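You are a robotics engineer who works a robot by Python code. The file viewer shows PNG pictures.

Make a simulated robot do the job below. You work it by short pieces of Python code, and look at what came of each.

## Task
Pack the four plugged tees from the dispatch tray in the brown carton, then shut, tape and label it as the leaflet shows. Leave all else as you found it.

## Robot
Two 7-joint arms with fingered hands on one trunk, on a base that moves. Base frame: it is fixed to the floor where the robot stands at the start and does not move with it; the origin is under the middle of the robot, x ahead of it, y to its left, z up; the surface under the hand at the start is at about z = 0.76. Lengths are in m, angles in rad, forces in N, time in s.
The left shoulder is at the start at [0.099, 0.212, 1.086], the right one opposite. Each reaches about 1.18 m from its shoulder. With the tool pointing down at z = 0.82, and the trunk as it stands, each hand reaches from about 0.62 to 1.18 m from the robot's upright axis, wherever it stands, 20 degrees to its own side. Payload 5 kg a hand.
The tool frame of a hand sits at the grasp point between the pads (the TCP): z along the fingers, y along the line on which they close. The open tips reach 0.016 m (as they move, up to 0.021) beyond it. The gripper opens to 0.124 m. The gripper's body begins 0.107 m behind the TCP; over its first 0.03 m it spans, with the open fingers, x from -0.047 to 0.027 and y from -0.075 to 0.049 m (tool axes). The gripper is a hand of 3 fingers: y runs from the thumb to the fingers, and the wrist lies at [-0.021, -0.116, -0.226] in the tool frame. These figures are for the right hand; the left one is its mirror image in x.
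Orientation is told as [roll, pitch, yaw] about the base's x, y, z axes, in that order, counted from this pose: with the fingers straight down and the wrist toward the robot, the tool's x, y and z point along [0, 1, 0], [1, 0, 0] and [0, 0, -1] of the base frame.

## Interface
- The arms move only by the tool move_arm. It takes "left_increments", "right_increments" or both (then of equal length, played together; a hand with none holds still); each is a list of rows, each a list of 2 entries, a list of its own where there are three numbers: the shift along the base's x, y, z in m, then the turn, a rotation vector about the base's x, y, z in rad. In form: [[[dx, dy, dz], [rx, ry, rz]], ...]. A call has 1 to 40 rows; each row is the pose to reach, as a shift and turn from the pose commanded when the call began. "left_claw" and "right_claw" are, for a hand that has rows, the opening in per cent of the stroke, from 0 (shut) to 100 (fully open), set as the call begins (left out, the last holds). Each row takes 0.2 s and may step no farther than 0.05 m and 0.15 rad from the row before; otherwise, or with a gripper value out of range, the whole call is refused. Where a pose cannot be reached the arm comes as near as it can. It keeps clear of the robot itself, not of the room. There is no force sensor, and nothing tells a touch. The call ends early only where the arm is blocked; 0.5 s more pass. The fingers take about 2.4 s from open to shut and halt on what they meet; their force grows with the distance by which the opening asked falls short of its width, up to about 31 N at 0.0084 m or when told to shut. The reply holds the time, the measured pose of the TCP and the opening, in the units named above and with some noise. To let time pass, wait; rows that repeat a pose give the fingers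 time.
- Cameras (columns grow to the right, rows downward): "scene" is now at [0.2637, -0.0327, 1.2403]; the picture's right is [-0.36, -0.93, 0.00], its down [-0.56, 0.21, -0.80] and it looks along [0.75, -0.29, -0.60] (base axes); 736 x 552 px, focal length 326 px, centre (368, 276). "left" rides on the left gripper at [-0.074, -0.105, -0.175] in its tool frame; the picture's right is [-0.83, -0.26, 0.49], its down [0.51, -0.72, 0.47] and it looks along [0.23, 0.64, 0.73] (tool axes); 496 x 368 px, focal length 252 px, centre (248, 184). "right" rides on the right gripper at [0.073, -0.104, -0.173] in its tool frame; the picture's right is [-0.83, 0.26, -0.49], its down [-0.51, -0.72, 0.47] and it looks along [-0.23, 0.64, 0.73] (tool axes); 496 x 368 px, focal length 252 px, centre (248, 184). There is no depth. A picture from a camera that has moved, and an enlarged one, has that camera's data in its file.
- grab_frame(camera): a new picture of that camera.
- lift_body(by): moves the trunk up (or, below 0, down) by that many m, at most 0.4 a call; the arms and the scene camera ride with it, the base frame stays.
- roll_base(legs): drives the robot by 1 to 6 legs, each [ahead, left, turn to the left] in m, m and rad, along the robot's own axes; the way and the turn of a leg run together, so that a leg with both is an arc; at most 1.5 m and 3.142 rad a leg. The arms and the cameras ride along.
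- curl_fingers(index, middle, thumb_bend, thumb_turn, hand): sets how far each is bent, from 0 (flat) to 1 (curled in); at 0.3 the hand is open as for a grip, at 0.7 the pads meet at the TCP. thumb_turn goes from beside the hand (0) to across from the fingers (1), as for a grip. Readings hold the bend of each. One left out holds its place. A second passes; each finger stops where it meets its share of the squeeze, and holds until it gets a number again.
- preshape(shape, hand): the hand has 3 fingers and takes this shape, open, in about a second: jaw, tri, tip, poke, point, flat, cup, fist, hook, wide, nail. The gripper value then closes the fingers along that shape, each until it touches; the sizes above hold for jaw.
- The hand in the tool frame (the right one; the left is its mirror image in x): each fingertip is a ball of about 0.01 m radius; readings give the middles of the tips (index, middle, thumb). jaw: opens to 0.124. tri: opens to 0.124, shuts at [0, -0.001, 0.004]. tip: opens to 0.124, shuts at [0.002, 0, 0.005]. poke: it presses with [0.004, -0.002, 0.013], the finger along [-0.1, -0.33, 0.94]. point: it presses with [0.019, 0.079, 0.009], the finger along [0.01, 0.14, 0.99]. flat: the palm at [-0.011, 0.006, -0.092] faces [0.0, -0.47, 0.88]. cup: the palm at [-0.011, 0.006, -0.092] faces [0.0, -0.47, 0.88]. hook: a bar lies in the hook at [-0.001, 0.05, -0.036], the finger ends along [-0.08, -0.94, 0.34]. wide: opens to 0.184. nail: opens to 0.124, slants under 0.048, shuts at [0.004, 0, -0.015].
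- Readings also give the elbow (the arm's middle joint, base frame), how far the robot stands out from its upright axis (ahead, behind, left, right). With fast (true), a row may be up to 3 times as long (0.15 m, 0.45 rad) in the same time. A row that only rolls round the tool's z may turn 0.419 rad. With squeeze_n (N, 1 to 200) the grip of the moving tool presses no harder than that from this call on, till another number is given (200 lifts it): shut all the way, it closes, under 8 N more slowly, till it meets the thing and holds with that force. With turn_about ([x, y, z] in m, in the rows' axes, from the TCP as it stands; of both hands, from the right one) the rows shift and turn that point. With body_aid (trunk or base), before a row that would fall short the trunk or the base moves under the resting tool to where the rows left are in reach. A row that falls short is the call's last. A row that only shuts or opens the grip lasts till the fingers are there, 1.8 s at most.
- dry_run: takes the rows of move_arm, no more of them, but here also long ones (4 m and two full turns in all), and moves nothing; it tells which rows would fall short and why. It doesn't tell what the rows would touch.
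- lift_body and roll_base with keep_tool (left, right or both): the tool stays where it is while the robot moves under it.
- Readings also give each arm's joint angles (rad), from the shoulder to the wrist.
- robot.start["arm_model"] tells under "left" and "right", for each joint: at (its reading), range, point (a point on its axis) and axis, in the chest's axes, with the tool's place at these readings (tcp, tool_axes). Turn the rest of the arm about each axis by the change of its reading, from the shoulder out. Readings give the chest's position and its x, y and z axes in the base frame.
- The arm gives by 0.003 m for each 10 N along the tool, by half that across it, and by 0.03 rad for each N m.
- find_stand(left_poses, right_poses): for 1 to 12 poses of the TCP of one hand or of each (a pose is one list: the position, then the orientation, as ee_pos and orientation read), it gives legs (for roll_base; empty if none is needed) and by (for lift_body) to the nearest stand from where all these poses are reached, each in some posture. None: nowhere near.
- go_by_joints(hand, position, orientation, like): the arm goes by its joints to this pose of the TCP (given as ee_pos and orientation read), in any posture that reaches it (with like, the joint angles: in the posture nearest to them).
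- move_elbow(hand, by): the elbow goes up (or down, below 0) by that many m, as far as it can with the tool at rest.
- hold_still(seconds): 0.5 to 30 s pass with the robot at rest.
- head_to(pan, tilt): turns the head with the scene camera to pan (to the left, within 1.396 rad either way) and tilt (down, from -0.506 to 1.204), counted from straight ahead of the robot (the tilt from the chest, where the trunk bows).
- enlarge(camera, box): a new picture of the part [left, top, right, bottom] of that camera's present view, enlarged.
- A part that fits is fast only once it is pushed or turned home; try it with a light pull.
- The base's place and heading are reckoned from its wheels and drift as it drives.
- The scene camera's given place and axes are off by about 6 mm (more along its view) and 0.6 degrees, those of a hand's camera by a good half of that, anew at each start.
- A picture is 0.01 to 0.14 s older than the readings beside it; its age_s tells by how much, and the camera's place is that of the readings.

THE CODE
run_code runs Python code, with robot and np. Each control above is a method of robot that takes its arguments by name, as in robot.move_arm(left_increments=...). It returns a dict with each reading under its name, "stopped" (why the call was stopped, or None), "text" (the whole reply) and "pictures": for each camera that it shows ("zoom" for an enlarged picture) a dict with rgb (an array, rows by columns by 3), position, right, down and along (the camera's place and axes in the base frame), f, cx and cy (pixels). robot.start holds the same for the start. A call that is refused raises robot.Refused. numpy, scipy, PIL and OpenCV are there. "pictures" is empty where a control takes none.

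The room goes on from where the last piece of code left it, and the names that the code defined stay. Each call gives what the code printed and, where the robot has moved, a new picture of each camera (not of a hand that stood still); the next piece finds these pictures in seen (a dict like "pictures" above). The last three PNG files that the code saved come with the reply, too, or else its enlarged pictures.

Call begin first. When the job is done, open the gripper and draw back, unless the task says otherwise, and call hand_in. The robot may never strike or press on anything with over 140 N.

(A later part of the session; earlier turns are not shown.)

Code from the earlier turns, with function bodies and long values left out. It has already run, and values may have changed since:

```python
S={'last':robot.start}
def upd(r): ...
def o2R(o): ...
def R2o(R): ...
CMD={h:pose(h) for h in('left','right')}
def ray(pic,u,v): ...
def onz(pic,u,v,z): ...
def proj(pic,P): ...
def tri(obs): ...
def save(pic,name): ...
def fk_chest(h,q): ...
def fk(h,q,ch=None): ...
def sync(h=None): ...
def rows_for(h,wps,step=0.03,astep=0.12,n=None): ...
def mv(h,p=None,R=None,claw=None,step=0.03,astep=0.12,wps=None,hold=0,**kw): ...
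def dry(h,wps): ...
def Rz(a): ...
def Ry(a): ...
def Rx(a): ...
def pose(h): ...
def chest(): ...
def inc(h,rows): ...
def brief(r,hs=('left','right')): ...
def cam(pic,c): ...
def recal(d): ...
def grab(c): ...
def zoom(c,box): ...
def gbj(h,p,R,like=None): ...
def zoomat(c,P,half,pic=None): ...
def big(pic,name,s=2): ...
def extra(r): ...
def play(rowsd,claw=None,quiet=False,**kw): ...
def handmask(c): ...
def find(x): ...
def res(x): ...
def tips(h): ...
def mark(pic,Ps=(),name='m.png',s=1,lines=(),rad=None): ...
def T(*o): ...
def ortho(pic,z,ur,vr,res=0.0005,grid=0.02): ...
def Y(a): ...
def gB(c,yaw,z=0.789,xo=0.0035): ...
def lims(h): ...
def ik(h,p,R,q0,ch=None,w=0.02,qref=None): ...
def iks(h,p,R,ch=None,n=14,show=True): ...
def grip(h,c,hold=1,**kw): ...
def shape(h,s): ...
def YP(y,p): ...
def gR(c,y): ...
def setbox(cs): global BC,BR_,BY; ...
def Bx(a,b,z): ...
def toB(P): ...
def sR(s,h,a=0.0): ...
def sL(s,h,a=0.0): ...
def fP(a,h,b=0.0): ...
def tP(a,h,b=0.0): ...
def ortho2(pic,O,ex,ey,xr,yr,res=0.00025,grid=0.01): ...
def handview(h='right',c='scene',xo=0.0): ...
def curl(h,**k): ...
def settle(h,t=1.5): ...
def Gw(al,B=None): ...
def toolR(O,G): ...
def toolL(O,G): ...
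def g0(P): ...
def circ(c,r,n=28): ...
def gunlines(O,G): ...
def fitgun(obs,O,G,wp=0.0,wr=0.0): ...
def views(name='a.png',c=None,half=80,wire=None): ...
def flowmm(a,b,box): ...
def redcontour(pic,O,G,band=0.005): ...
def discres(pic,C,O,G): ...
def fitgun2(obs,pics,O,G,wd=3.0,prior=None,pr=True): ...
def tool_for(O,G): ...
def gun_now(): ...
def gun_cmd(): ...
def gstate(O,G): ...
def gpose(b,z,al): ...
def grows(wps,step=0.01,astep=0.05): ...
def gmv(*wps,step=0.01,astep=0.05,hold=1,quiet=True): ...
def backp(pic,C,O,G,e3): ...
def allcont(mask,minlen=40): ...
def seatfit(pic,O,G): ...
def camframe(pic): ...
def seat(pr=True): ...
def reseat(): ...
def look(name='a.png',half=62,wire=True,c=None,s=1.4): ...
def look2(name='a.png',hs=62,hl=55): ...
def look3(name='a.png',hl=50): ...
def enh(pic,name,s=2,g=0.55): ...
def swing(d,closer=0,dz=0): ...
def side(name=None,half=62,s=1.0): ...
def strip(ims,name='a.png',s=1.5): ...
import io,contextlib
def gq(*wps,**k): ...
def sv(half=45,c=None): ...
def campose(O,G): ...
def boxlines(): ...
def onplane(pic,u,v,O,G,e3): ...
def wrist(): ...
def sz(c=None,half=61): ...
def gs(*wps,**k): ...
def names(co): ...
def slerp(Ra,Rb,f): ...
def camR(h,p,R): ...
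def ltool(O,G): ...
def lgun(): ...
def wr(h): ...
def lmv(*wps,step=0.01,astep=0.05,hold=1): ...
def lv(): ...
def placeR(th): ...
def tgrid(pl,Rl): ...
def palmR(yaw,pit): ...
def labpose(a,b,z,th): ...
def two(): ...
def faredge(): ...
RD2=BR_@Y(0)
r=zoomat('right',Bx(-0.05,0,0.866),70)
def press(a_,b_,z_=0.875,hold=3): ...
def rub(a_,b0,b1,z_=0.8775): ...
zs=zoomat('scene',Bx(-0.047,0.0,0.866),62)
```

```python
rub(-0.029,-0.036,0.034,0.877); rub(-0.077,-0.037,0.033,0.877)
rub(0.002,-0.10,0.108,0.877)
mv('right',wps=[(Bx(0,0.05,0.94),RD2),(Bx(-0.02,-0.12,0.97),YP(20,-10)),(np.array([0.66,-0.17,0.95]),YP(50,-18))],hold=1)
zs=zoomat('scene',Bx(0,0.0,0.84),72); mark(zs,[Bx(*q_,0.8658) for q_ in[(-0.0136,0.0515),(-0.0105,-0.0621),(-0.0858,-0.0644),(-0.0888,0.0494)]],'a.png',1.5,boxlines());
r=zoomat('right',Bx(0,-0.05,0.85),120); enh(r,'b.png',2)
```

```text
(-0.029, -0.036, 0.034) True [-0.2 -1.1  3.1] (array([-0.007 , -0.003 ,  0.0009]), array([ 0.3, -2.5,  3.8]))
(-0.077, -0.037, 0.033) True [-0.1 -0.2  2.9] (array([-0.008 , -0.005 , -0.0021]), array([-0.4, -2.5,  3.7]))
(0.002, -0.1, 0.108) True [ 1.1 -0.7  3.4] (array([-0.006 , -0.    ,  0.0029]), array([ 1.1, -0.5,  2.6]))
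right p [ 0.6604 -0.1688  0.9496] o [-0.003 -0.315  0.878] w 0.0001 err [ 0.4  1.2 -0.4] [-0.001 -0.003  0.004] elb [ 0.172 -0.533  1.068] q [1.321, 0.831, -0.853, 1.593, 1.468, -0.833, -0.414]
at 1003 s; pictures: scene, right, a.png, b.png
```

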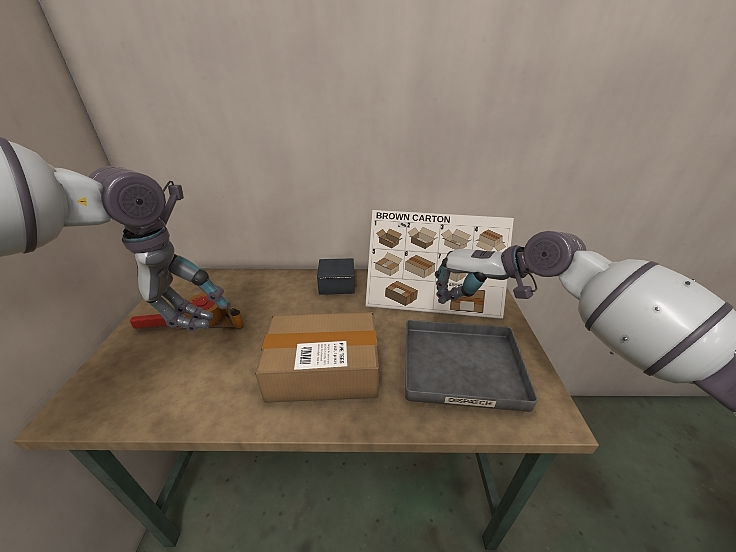

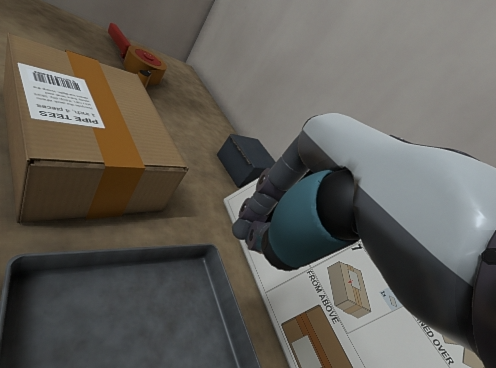

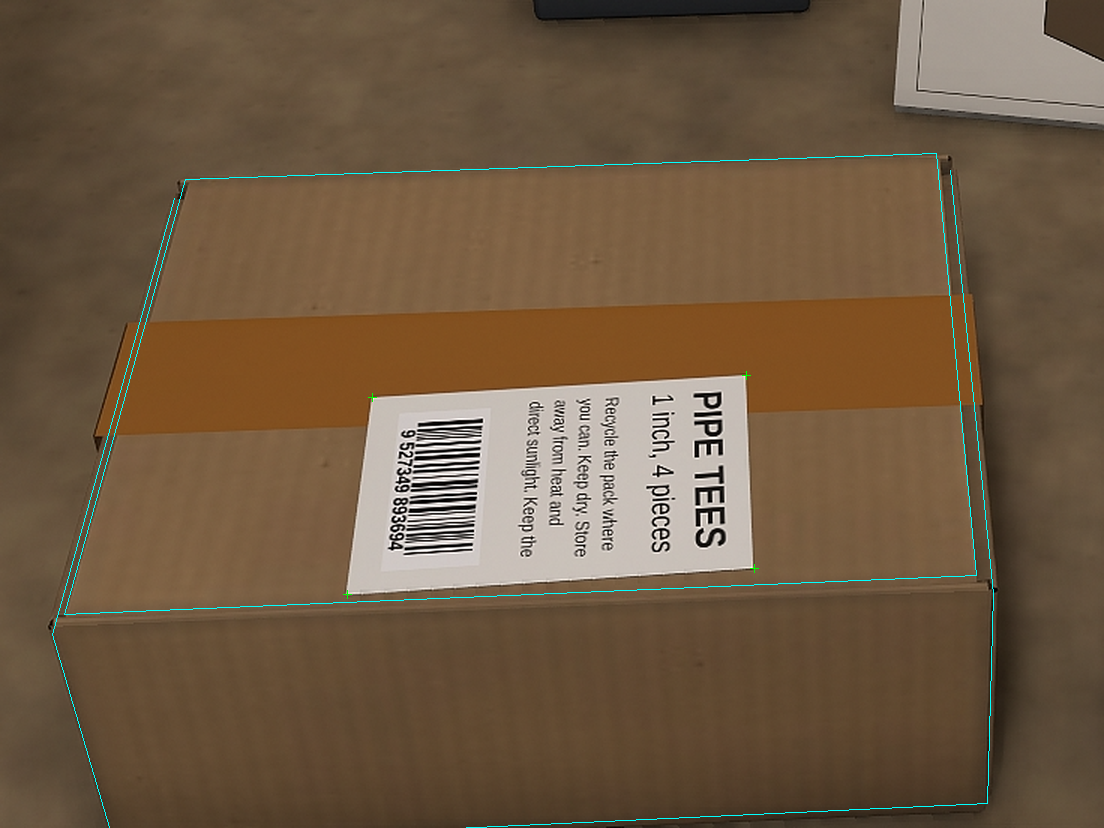

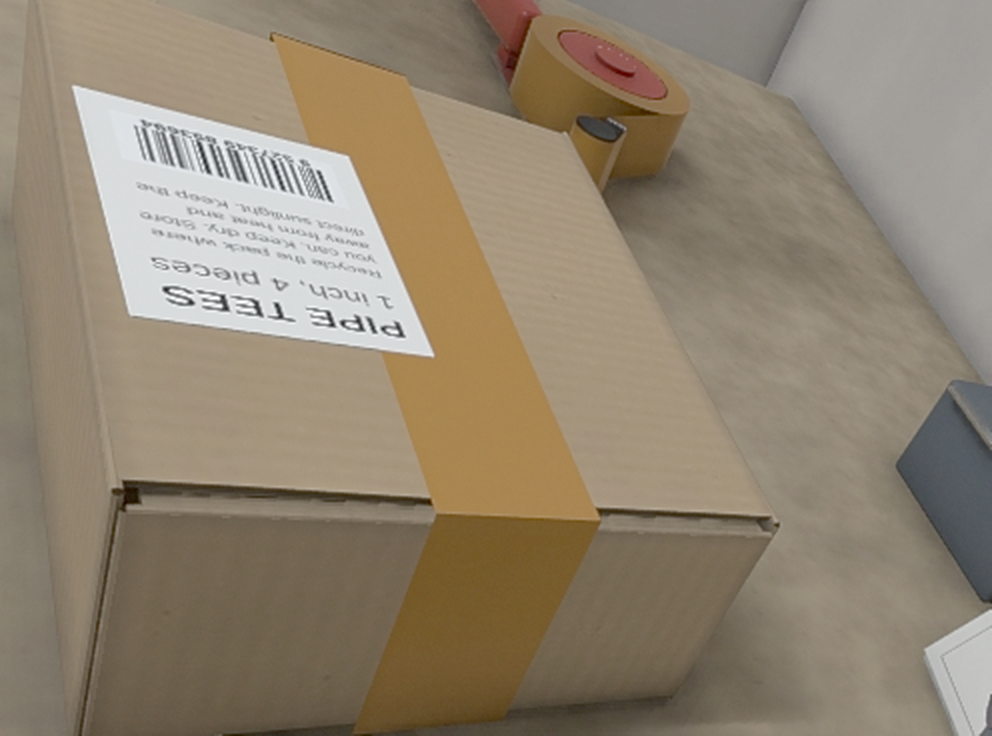

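```python
mv('right',np.array([0.56,-0.33,1.08]),YP(35,-20),claw=100,hold=1)
pl,Rl=CMD['left']; pv=Bx(-0.02,0.31,0.97); Rv=placeR(28)
t=dry('left',[(pv,Rv)]); print(t)
if t.startswith('every'):
    mv('left',pv,Rv,claw=100,hold=1)
    l=zoomat('left',Bx(0,0.133,0.83),90); enh(l,'b.png',2)
    mv('left',np.array([0.54,0.50,1.08]),Rv,hold=1)
upd(robot.hold_still(seconds=5))
z=zoom('scene',[110,200,560,450]); enh(z,'a.png',1.7)
print(S['last']['left_grip_width'],S['last']['right_grip_width'])
```

```text
right p [ 0.5607 -0.3331  1.0786] o [ 0.003 -0.348  0.613] w 0.1178 err [ 0.7 -3.1 -1.4] [0.002 0.002 0.003] elb [ 0.027 -0.648  1.173] q [1.218, 1.276, -0.682, 1.913, 1.513, -0.766, -0.112]
every row is in reach
left fingertips at the last pose, as now bent (base frame): [[0.673, 0.282, 0.942], [0.65, 0.287, 0.942], [0.66, 0.258, 0.992]]
left p [0.5702 0.4355 0.9681] o [0.    1.081 1.632] w 0.1175 err [ 0.6 -0.2 -1.9] [0.001 0.    0.   ] elb [0.118 0.642 1.296] q [2.185, 1.121, -2.046, 1.403, -0.986, 1.185, -1.424]
left p [0.539  0.4989 1.0794] o [0.    1.079 1.634] w 0.1169 err [-1.  -1.1 -0.6] [0.003 0.    0.002] elb [0.071 0.666 1.323] q [2.349, 1.223, -2.019, 1.4, -1.004, 1.405, -1.429]
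0.1169 0.1178
at 1014 s; pictures: scene, right, left, b.png, a.png
```

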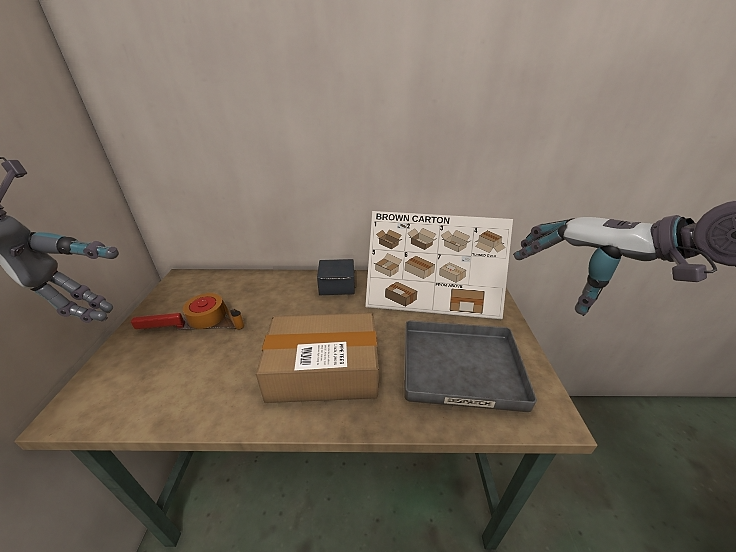

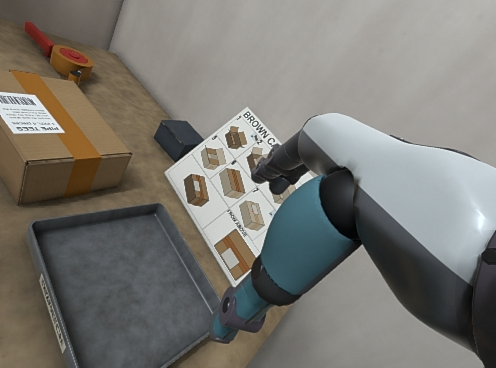

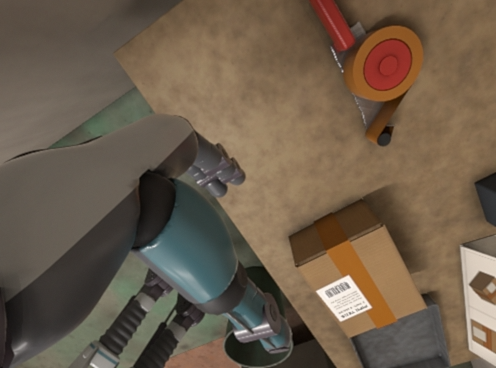

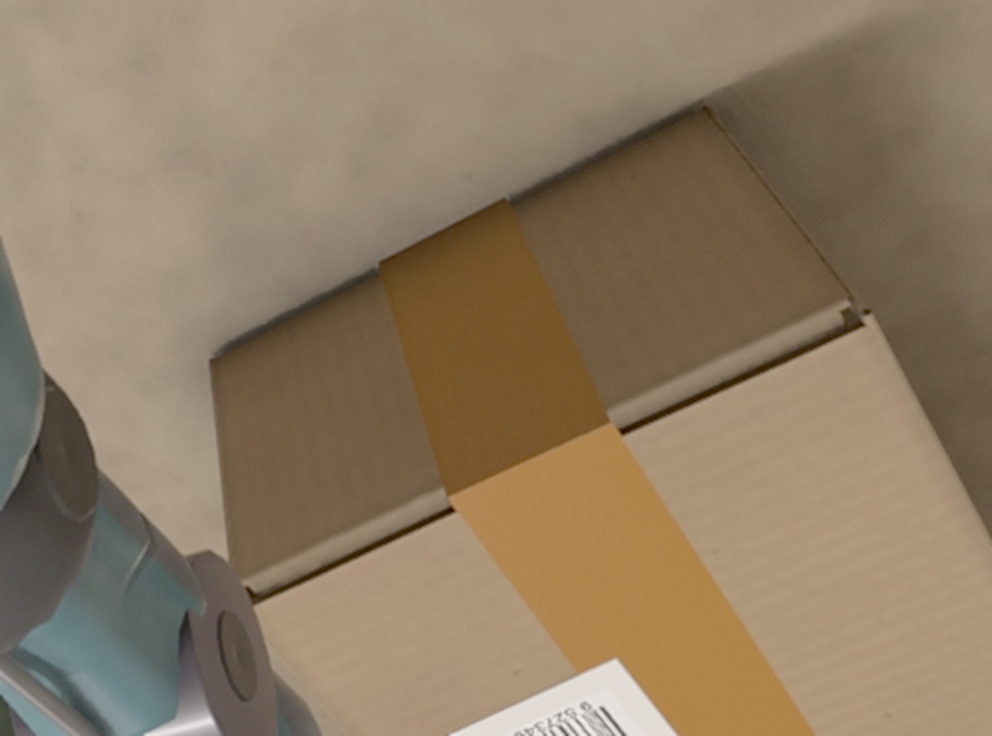

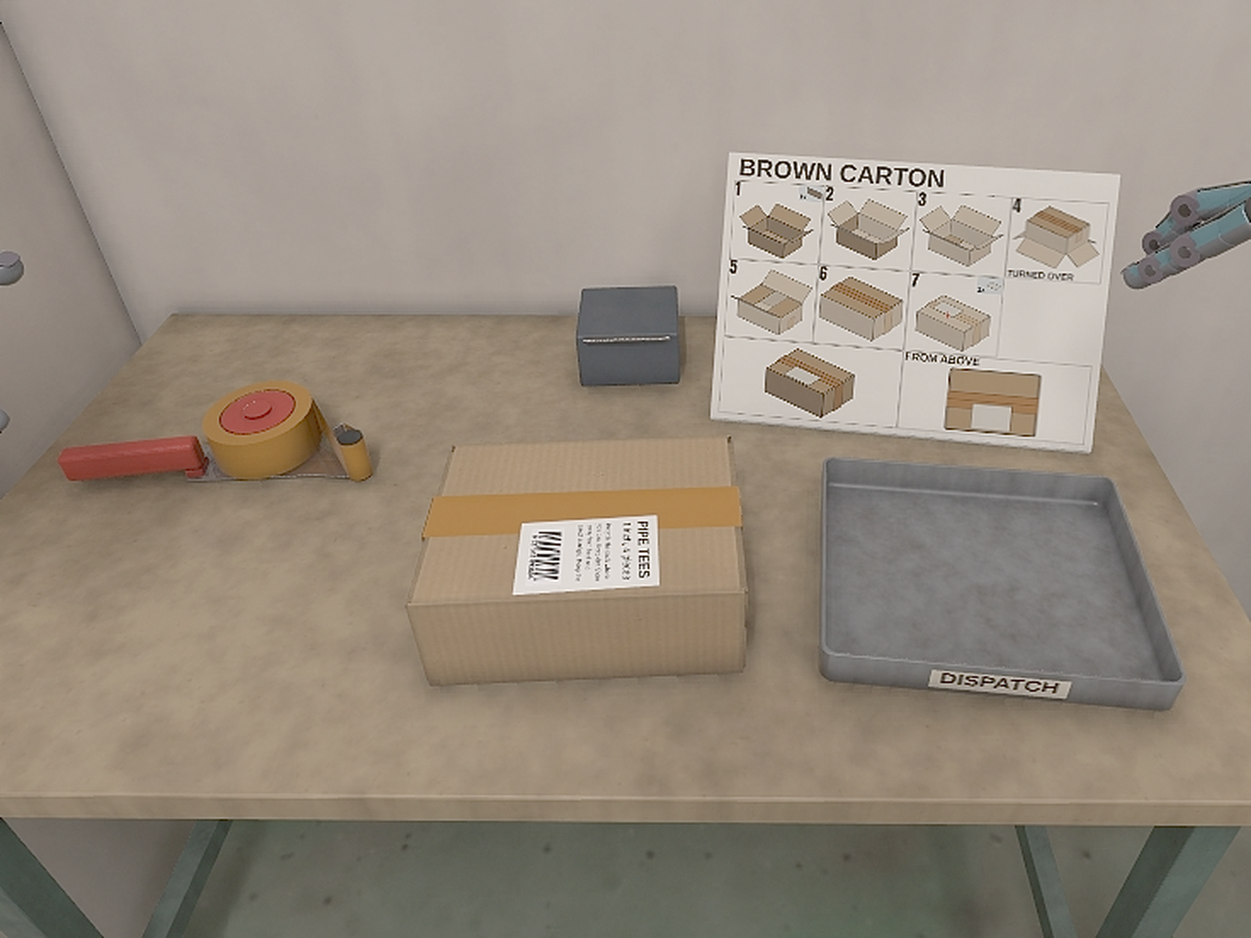

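Request:
hand_in()

```text
Handed in.
```

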